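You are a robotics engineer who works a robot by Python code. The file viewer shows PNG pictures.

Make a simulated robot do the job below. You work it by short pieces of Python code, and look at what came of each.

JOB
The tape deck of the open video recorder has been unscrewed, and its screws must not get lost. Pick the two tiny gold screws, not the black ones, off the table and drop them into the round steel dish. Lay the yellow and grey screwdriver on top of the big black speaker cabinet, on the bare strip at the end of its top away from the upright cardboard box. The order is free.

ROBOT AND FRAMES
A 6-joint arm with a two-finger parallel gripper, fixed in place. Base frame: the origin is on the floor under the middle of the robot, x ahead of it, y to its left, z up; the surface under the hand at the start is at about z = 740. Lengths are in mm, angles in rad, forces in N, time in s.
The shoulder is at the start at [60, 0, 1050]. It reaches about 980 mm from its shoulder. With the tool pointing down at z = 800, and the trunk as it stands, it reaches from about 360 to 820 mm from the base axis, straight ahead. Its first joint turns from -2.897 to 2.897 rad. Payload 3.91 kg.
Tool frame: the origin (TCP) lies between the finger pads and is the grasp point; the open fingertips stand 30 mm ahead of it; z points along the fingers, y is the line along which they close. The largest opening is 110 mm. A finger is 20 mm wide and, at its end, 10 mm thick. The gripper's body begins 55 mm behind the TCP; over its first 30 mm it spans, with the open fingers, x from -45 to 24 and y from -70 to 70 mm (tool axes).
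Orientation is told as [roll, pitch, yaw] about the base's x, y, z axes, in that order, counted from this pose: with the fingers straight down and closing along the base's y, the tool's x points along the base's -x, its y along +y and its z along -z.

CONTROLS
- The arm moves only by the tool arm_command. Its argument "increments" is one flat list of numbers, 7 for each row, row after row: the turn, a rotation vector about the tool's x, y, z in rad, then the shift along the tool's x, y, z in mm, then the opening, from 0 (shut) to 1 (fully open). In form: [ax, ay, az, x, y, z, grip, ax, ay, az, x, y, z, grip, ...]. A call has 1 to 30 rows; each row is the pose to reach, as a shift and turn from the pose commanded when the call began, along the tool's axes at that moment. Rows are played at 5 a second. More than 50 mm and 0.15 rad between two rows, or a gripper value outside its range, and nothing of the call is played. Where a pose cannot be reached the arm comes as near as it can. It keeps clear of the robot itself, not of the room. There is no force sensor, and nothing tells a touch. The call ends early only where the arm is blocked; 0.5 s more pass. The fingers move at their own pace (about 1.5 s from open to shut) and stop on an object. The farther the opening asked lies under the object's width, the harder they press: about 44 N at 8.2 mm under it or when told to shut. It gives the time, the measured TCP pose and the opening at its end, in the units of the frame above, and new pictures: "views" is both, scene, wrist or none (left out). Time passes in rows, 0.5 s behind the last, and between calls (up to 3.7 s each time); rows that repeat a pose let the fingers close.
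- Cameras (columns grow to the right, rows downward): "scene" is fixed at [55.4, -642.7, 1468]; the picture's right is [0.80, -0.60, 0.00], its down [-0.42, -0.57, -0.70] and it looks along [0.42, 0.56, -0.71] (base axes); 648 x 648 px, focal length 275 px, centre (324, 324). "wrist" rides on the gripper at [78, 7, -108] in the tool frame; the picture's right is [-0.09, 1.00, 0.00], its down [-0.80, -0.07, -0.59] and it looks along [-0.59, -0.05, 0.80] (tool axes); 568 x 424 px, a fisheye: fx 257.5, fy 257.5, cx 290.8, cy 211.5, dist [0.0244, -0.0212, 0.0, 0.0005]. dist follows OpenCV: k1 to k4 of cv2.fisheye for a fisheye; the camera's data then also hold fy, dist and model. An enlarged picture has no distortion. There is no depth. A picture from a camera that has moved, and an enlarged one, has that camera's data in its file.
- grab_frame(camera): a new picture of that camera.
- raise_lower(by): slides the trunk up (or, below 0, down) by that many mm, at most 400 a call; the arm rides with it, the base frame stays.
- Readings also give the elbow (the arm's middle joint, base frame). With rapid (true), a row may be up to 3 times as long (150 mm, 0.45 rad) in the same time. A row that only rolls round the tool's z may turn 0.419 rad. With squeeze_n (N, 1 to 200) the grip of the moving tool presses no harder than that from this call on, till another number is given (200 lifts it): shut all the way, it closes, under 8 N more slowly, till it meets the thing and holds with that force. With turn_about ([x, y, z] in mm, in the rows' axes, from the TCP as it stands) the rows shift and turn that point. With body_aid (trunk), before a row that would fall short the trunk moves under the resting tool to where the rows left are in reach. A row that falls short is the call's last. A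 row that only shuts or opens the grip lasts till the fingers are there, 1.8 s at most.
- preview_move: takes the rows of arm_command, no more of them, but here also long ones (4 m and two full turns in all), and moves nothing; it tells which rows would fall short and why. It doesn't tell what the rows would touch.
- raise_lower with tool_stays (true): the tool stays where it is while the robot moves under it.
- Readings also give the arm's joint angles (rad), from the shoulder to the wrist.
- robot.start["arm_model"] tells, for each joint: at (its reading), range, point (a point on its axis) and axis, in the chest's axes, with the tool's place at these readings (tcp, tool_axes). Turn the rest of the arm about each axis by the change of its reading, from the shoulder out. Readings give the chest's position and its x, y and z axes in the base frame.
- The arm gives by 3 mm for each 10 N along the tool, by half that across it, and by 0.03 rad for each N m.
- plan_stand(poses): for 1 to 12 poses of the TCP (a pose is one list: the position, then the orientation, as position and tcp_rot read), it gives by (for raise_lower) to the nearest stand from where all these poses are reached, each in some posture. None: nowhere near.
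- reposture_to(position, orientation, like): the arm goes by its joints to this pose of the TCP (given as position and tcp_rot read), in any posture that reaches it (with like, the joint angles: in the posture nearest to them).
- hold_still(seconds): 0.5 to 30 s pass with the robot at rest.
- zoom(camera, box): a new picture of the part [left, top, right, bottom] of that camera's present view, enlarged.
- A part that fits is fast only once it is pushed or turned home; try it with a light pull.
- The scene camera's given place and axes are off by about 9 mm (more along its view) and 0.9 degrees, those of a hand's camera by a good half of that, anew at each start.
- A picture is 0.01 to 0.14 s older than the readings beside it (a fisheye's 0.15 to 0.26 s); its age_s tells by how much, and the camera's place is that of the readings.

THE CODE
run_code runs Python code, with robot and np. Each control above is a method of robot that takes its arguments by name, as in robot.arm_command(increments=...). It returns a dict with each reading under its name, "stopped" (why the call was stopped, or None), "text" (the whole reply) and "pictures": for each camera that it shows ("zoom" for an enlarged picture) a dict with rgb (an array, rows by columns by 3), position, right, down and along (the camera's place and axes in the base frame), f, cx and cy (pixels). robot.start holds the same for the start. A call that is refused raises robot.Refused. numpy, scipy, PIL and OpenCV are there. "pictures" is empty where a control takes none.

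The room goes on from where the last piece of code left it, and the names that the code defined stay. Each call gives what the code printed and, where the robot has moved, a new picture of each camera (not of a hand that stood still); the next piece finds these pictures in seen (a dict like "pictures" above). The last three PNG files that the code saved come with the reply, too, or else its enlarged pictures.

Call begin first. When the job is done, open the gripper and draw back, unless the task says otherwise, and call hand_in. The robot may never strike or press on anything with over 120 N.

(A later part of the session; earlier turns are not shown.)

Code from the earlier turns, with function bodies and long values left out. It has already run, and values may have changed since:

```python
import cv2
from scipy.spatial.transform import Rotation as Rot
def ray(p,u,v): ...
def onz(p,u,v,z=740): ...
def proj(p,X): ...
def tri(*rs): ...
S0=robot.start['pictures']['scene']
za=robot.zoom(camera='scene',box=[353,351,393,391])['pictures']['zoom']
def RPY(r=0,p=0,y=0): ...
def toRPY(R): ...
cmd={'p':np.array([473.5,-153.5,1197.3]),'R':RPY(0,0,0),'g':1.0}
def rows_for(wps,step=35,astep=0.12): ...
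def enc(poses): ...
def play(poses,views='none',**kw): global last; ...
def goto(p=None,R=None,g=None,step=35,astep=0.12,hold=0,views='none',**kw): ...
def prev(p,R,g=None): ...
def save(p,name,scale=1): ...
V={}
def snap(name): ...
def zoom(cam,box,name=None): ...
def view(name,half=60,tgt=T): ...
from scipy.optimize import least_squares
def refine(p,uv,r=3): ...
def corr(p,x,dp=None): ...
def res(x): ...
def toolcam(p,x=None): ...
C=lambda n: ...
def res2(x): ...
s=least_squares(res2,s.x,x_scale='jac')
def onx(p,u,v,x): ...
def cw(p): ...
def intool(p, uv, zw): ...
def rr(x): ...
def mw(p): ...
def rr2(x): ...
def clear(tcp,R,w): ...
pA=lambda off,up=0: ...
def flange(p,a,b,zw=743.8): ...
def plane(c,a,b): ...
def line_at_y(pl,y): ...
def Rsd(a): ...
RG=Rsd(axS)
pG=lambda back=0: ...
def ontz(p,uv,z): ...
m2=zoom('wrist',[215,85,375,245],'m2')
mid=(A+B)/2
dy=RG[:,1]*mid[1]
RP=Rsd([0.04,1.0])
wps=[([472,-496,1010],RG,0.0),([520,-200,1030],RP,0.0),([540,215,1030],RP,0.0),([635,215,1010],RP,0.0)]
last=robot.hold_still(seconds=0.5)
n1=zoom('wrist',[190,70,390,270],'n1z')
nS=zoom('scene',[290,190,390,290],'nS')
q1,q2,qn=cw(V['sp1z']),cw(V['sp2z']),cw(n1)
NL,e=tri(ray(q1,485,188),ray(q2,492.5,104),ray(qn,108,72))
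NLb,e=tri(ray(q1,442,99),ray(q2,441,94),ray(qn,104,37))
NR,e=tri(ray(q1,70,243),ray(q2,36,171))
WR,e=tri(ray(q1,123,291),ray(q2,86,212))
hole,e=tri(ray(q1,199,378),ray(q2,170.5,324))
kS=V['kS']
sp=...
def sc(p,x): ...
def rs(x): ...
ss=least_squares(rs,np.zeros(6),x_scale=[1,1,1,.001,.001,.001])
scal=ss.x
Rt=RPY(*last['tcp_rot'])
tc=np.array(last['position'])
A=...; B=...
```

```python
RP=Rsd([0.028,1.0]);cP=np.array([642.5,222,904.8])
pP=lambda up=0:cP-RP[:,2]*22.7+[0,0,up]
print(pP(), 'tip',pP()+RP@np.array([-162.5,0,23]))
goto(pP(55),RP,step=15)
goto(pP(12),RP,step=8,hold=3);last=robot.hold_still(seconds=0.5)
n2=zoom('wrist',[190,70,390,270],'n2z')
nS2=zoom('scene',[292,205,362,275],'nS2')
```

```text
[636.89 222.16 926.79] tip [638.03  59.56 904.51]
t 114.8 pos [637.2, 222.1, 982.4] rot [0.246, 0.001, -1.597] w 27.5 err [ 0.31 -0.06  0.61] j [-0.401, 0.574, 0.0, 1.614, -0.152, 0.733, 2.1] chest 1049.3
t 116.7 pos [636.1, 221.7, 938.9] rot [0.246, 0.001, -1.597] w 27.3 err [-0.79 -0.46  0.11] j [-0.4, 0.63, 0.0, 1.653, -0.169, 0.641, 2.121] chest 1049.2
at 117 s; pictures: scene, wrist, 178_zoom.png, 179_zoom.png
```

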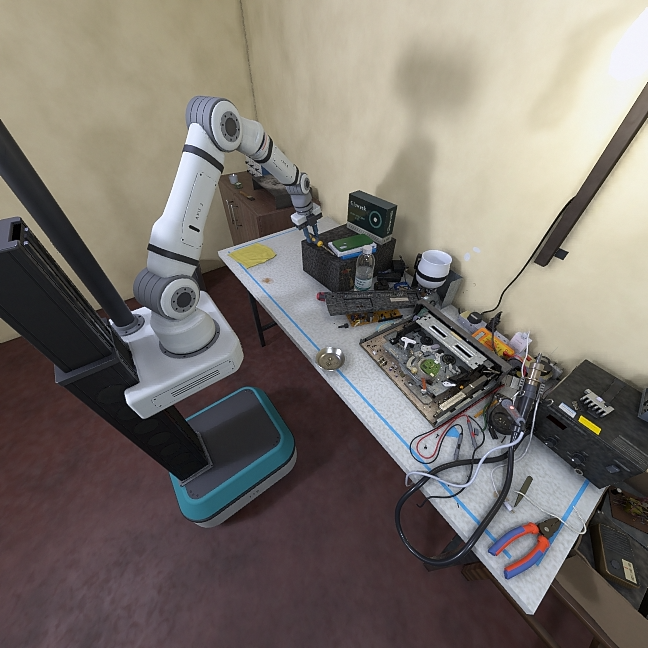

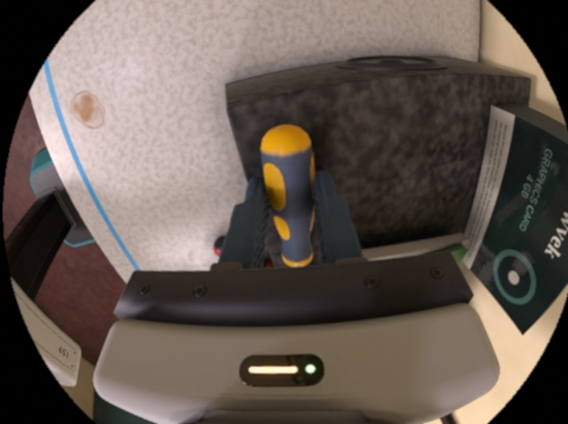

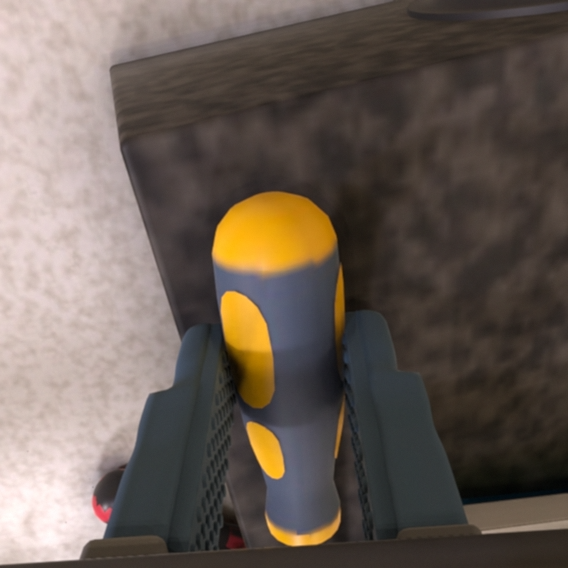

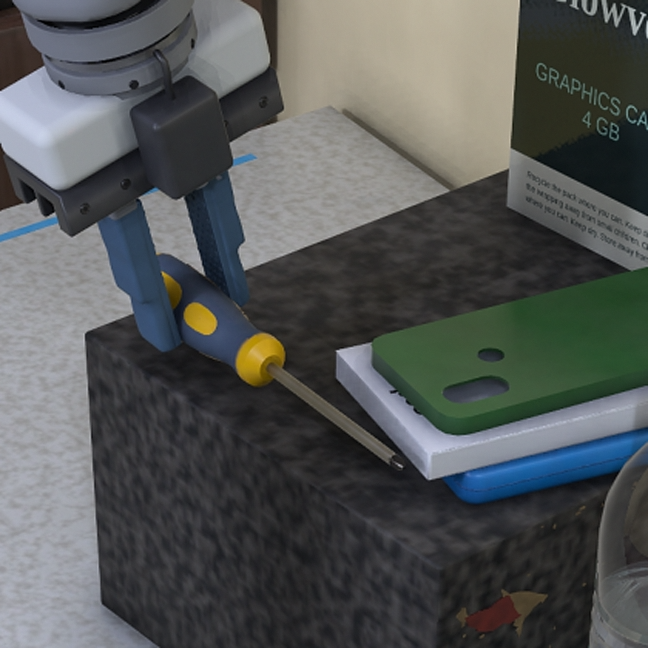

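```python
qn2=cw(n2)
print(tri(ray(q1,485,188),ray(q2,492.5,104),ray(qn,108,72),ray(qn2,120,146)),tri(ray(qn,108,72),ray(qn2,120,146)))
print(tri(ray(q1,442,99),ray(q2,441,94),ray(qn,104,37),ray(qn2,110,66)))
goto(pP(3),RP,step=3,hold=1)
goto(pP(-0.5),RP,step=1.5,hold=3);last=robot.hold_still(seconds=0.5)
n3=zoom('wrist',[190,70,390,270],'n3z')
nS3=zoom('scene',[297,220,347,270],'nS3')
```

```text
(array([615.01, 273.04, 890.01]), [0.77, 0.55, 0.92, 1.35]) (array([615.6 , 276.12, 911.98]), [0.28, 0.28])
(array([615.5 , 273.2 , 739.89]), [0.95, 0.16, 0.57, 0.77])
t 118.1 pos [637.3, 221.7, 930.8] rot [0.246, 0.002, -1.597] w 27.3 err [ 0.41 -0.46  1.01] j [-0.4, 0.644, 0.0, 1.655, -0.173, 0.625, 2.126] chest 1049.2
t 119.4 pos [637.6, 221.6, 927.0] rot [0.247, 0.001, -1.597] w 27.3 err [ 0.71 -0.56  0.71] j [-0.4, 0.649, 0.0, 1.655, -0.175, 0.618, 2.128] chest 1049.3
at 120 s; pictures: scene, wrist, 184_zoom.png, 185_zoom.png
```

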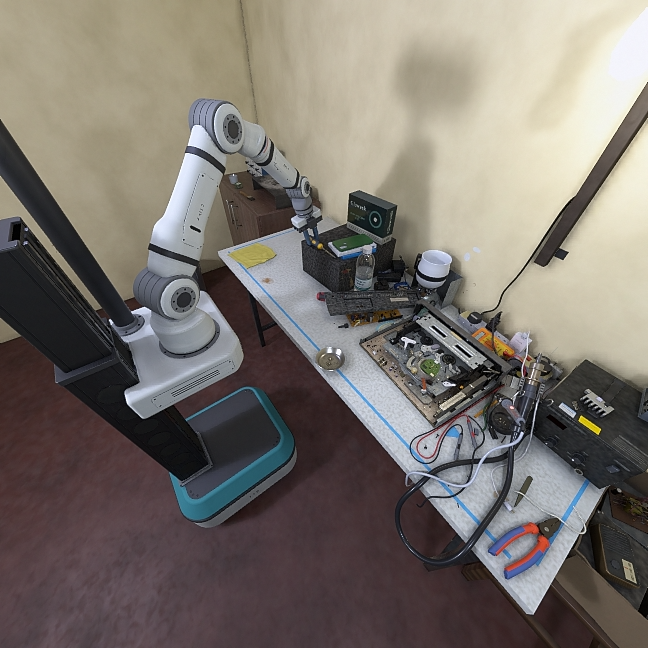

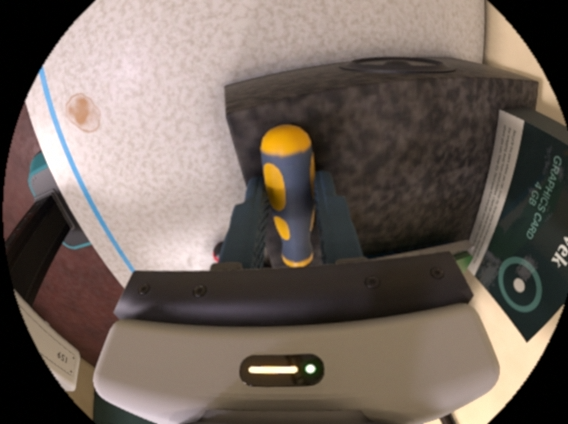

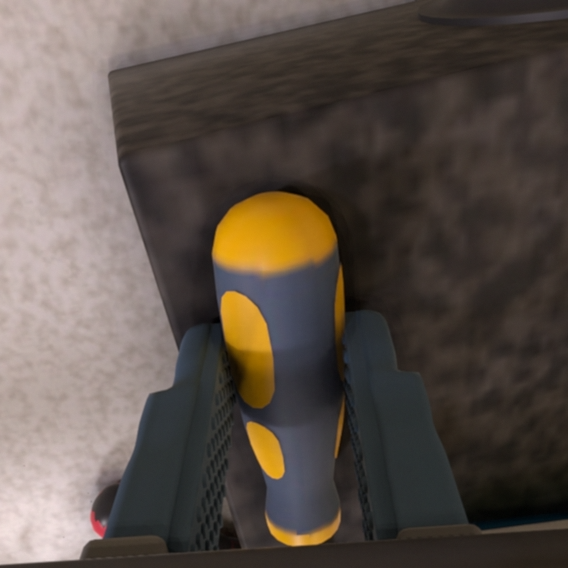

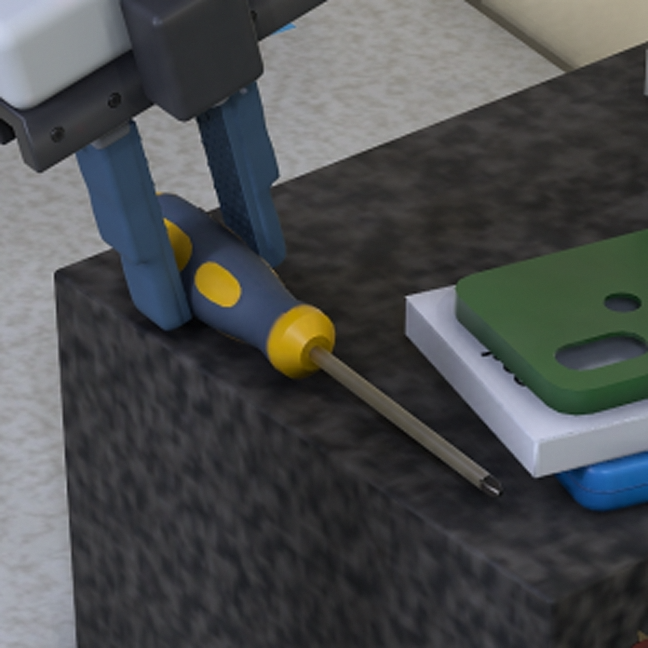

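```python
def shift(a,b,box):
    x0,y0,x1,y1=box
    A=cv2.cvtColor(a['rgb'],cv2.COLOR_RGB2GRAY).astype(np.float32)[y0:y1,x0:x1];B=cv2.cvtColor(b['rgb'],cv2.COLOR_RGB2GRAY).astype(np.float32)[y0:y1,x0:x1]
    W=np.eye(2,3,dtype=np.float32);cc,W=cv2.findTransformECC(A,B,W,cv2.MOTION_TRANSLATION,(3,200,1e-6),None,5);return W[:,2],round(cc,3)
goto(pP(-1.7),RP,hold=3);last=robot.hold_still(seconds=0.5)
n4=zoom('wrist',[190,70,390,270],'n4z')
bx=(420,220,560,420)
print('surface',shift(n3,n4,bx),'handle',shift(n3,n4,(230,200,330,450)))
X=onz(cw(n3),490,320,890);print('expected per 1.2mm',proj(cw(n3),X+[0,0,1.2])-proj(cw(n3),X))
```

```text
t 120.8 pos [637.6, 221.6, 927.0] rot [0.247, 0.002, -1.597] w 27.3 err [ 0.71 -0.56  1.91] j [-0.401, 0.649, 0.0, 1.655, -0.175, 0.616, 2.129] chest 1049.3
surface (array([-0.24, -0.09], dtype=float32), 0.987) handle (array([0.  , 0.01], dtype=float32), 1.0)
expected per 1.2mm [2.1  1.82]
at 121 s; pictures: scene, wrist, 189_zoom.png
```

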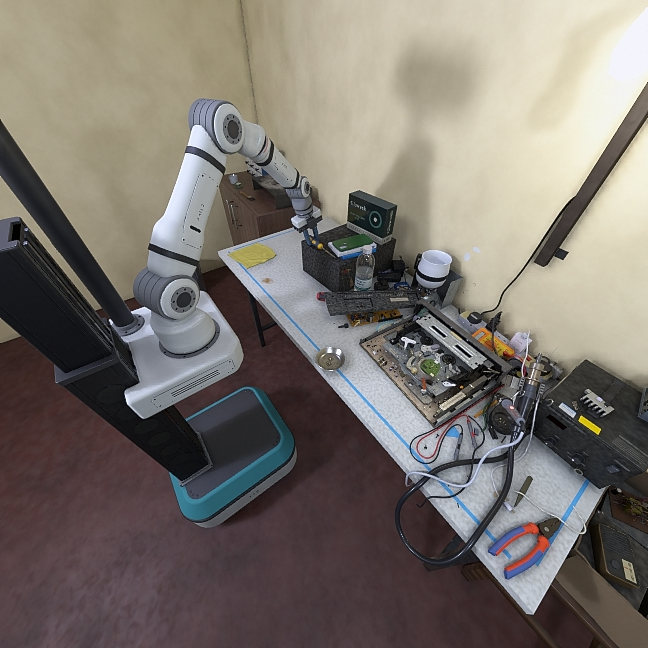

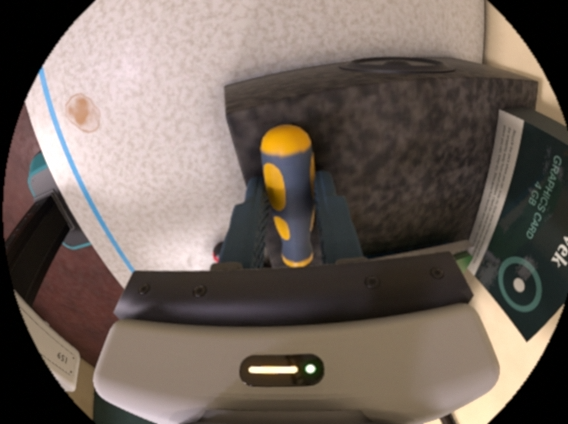

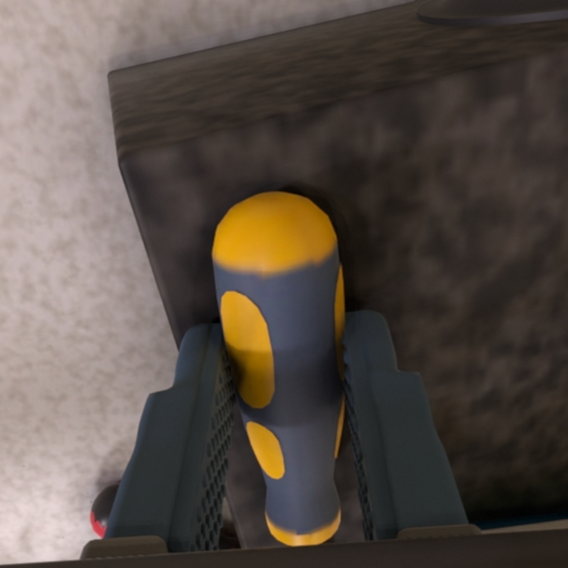

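```python
goto(pP(0),RP,hold=2)
goto(g=34/110,hold=6)
n5=zoom('wrist',[190,70,390,270],'n5z')
last=robot.hold_still(seconds=2)
n6=zoom('wrist',[190,70,390,270],'n6z')
print('handle',shift(n5,n6,(230,180,330,450)))
nS3=zoom('scene',[297,220,347,270],'nS3')
```

```text
t 122.0 pos [637.7, 221.6, 927.0] rot [0.247, 0.001, -1.597] w 27.3 err [ 0.81 -0.56  0.21] j [-0.4, 0.649, 0.0, 1.655, -0.175, 0.62, 2.128] chest 1049.2
t 124.0 pos [637.9, 221.6, 926.7] rot [0.246, 0.001, -1.597] w 34.3 err [ 1.01 -0.56 -0.09] j [-0.4, 0.651, 0.0, 1.655, -0.175, 0.62, 2.128] chest 1049.2
handle (array([0.  , 0.01], dtype=float32), 1.0)
at 126 s; pictures: scene, wrist, 193_zoom.png, 195_zoom.png, 196_zoom.png
```

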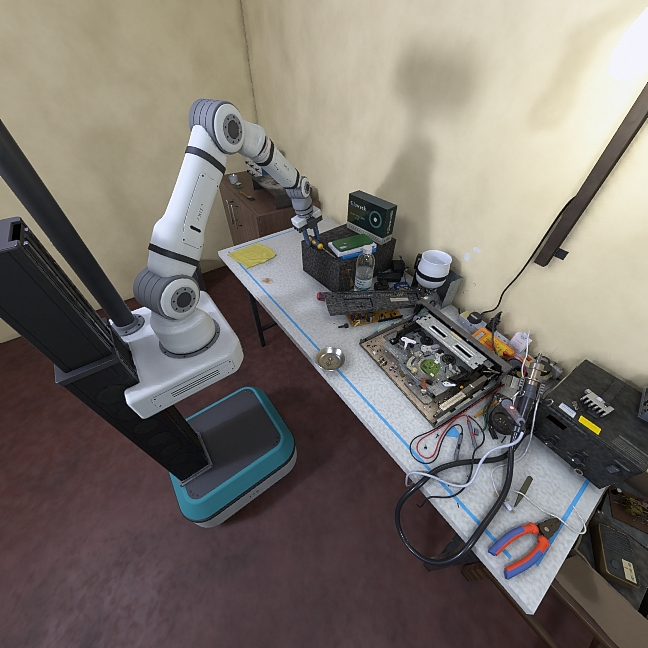

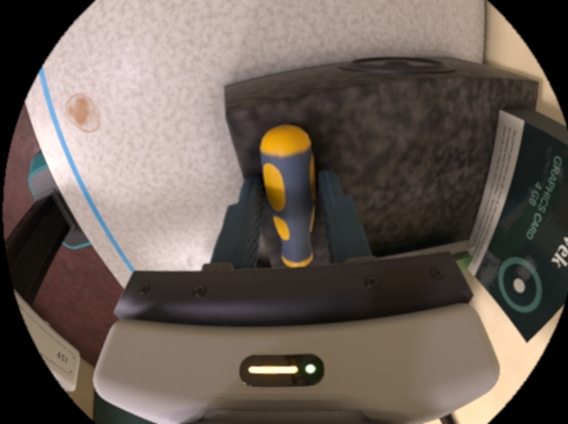

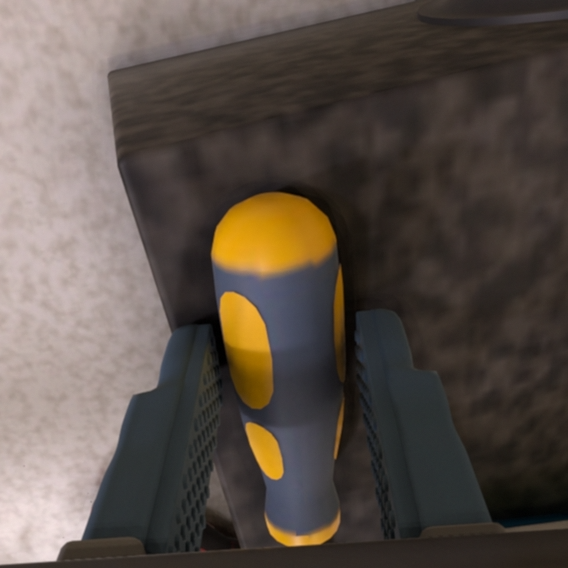

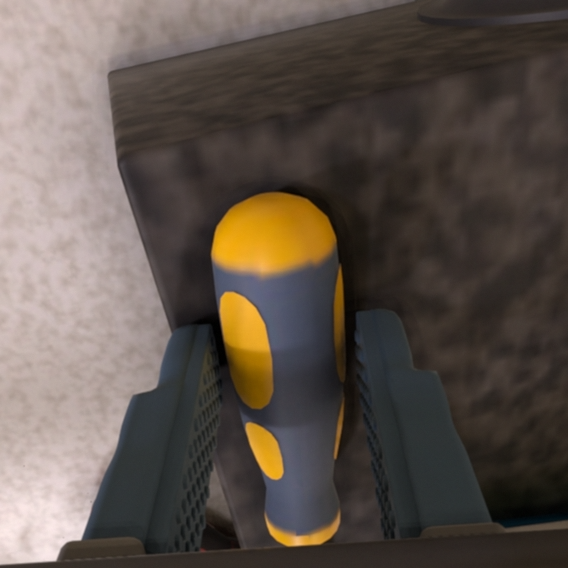

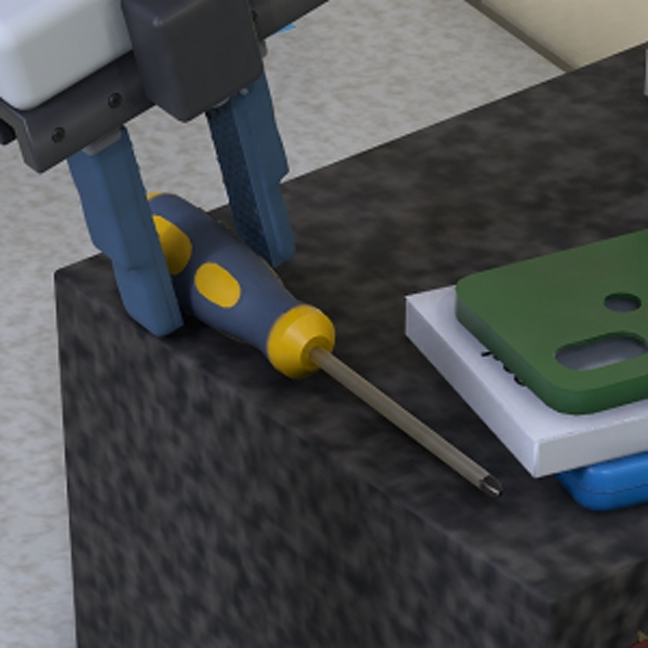

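```python
goto(cmd['p']-RP[:,2]*2,g=42/110,hold=3)
goto(cmd['p']-RP[:,2]*45,step=8)
goto([600,160,1080],RPY(0,0,-1.0),g=1.0,step=25)
goto([590,160,1080],RPY(0,0,0),hold=3);last=robot.hold_still(seconds=3)
snap('fin');fz=zoom('wrist',[180,40,400,260],'finz')
nS4=zoom('scene',[297,220,347,270],'nS4')
```

```text
t 126.9 pos [635.9, 222.4, 929.7] rot [0.246, 0.001, -1.597] w 42.6 err [-0.49  0.23  0.97] j [-0.401, 0.646, 0.0, 1.656, -0.173, 0.621, 2.128] chest 1049.2
t 128.5 pos [624.4, 221.7, 971.9] rot [0.246, 0.001, -1.597] w 42.6 err [-0.86 -0.78 -0.43] j [-0.408, 0.564, 0.0, 1.669, -0.161, 0.691, 2.119] chest 1049.2
t 130.2 pos [600.4, 159.3, 1080.1] rot [0.004, 0.001, -0.998] w 109.5 err [ 0.4 -0.7  0.1] j [-0.288, 0.447, 0.0, 1.524, 0.002, 1.168, 1.285] chest 1049.2
t 132.7 pos [590.9, 159.5, 1080.1] rot [0.0, -0.001, 0.002] w 109.5 err [ 0.9 -0.5  0.1] j [-0.291, 0.426, 0.0, 1.559, 0.0, 1.159, 0.29] chest 1049.2
at 136 s; pictures: scene, wrist, 204_zoom.png, 205_zoom.png
```

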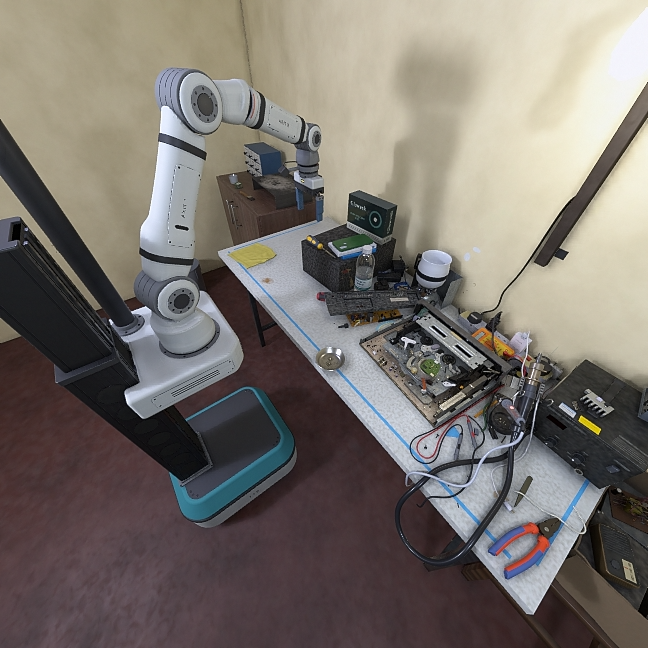

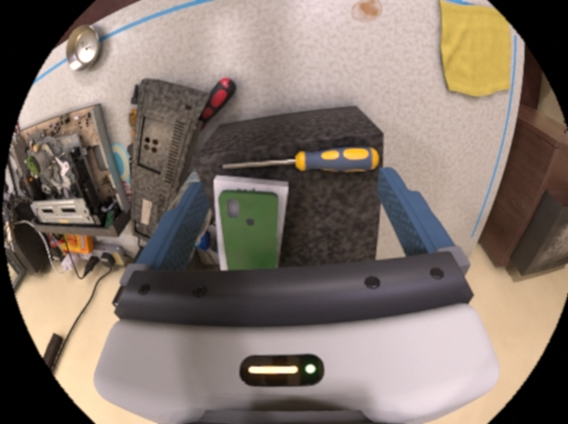

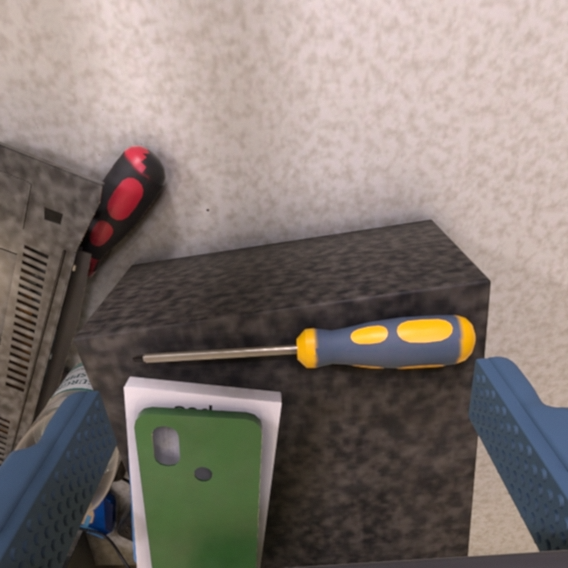

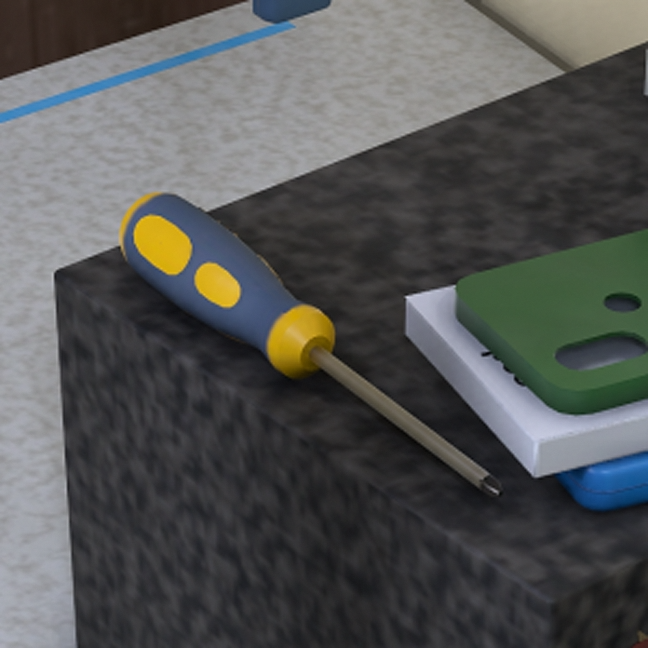

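```python
goto([500,120,1190]);goto([473.5,-153.5,1197.3],hold=2);last=robot.hold_still(seconds=3)
a=zoom('scene',[305,335,365,395]);b=zoom('scene',[297,220,347,270])
Sf=robot.grab_frame(camera='scene')['pictures']['scene']
d=np.abs(cv2.GaussianBlur(Sf['rgb'].astype(np.float32),(0,0),0.8)-cv2.GaussianBlur(S0['rgb'].astype(np.float32),(0,0),0.8)).max(2)
save(np.clip(d*5,0,255).astype(np.uint8),'diff.png');save(a,'dish_end.png');save(b,'speaker_end.png')
```

```text
t 137.2 pos [500.4, 120.5, 1190.3] rot [0.0, -0.001, 0.0] w 109.5 err [0.4 0.5 0.3] j [-0.267, 0.122, 0.0, 1.676, 0.0, 1.342, 0.265] chest 1049.2
t 139.4 pos [474.9, -154.6, 1196.5] rot [0.0, -0.001, 0.002] w 109.5 err [ 1.4 -1.1 -0.8] j [0.358, 0.086, 0.0, 1.703, 0.0, 1.354, -0.36] chest 1049.2
at 142 s; pictures: scene, wrist, diff.png, dish_end.png, speaker_end.png
```

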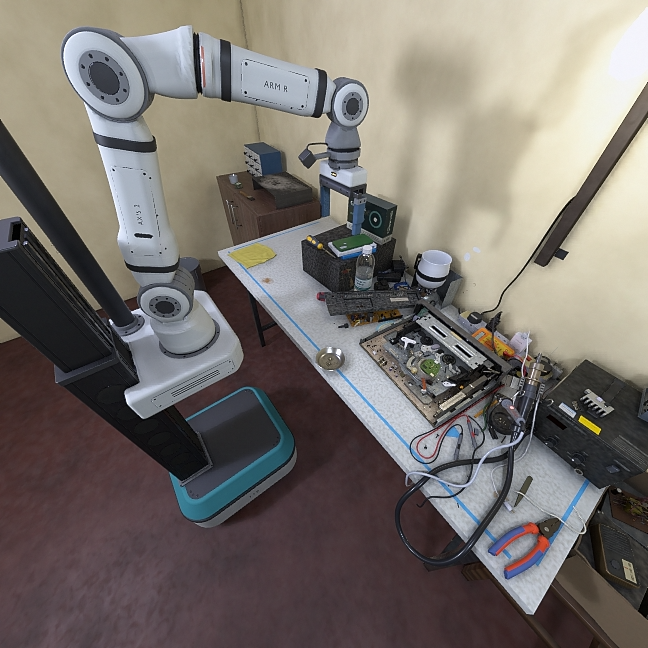

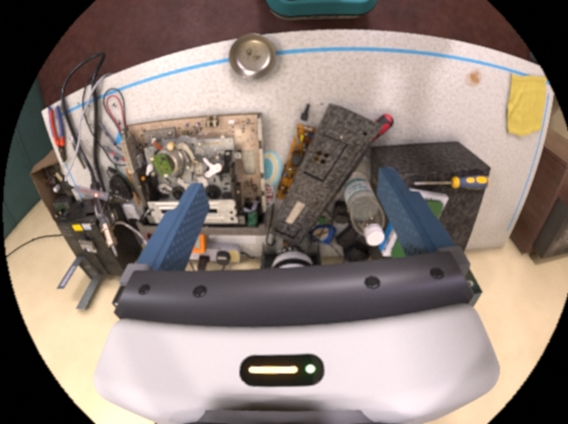

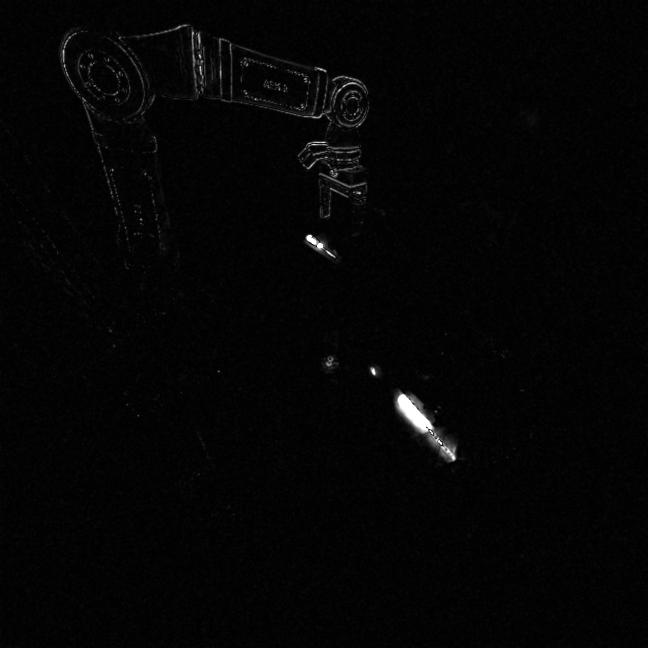

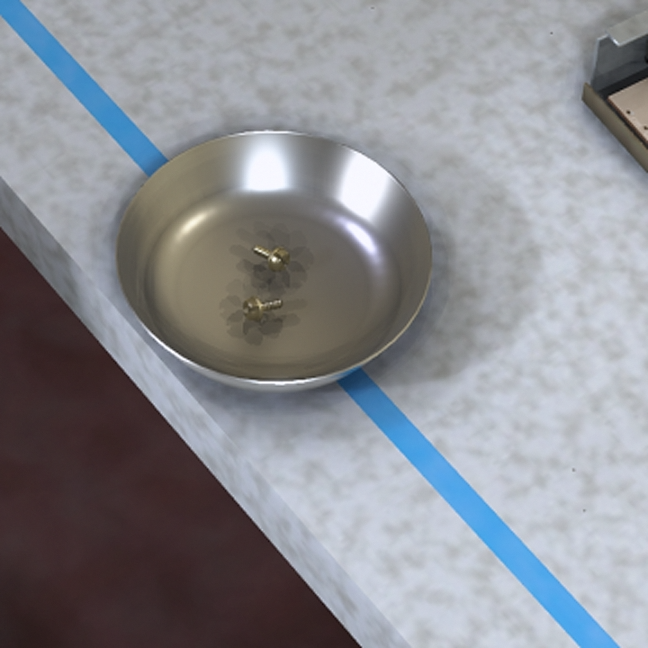

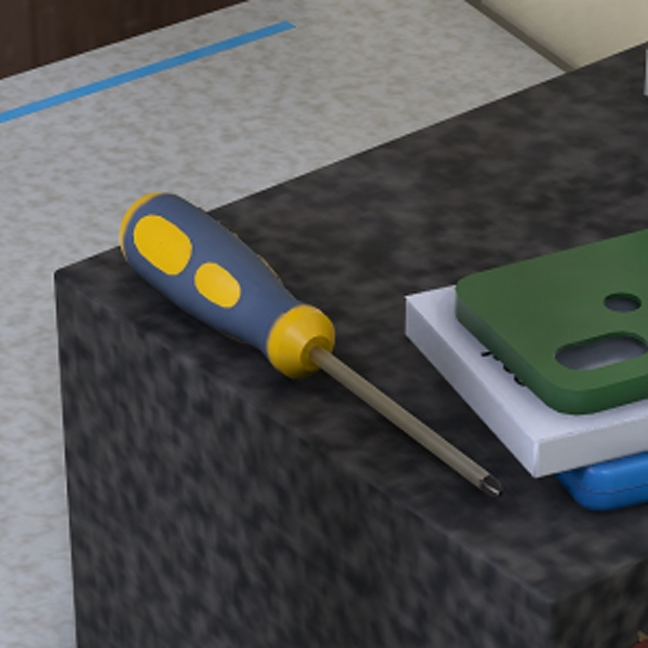

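Request:
hand_in()

```text
Handed in.
```

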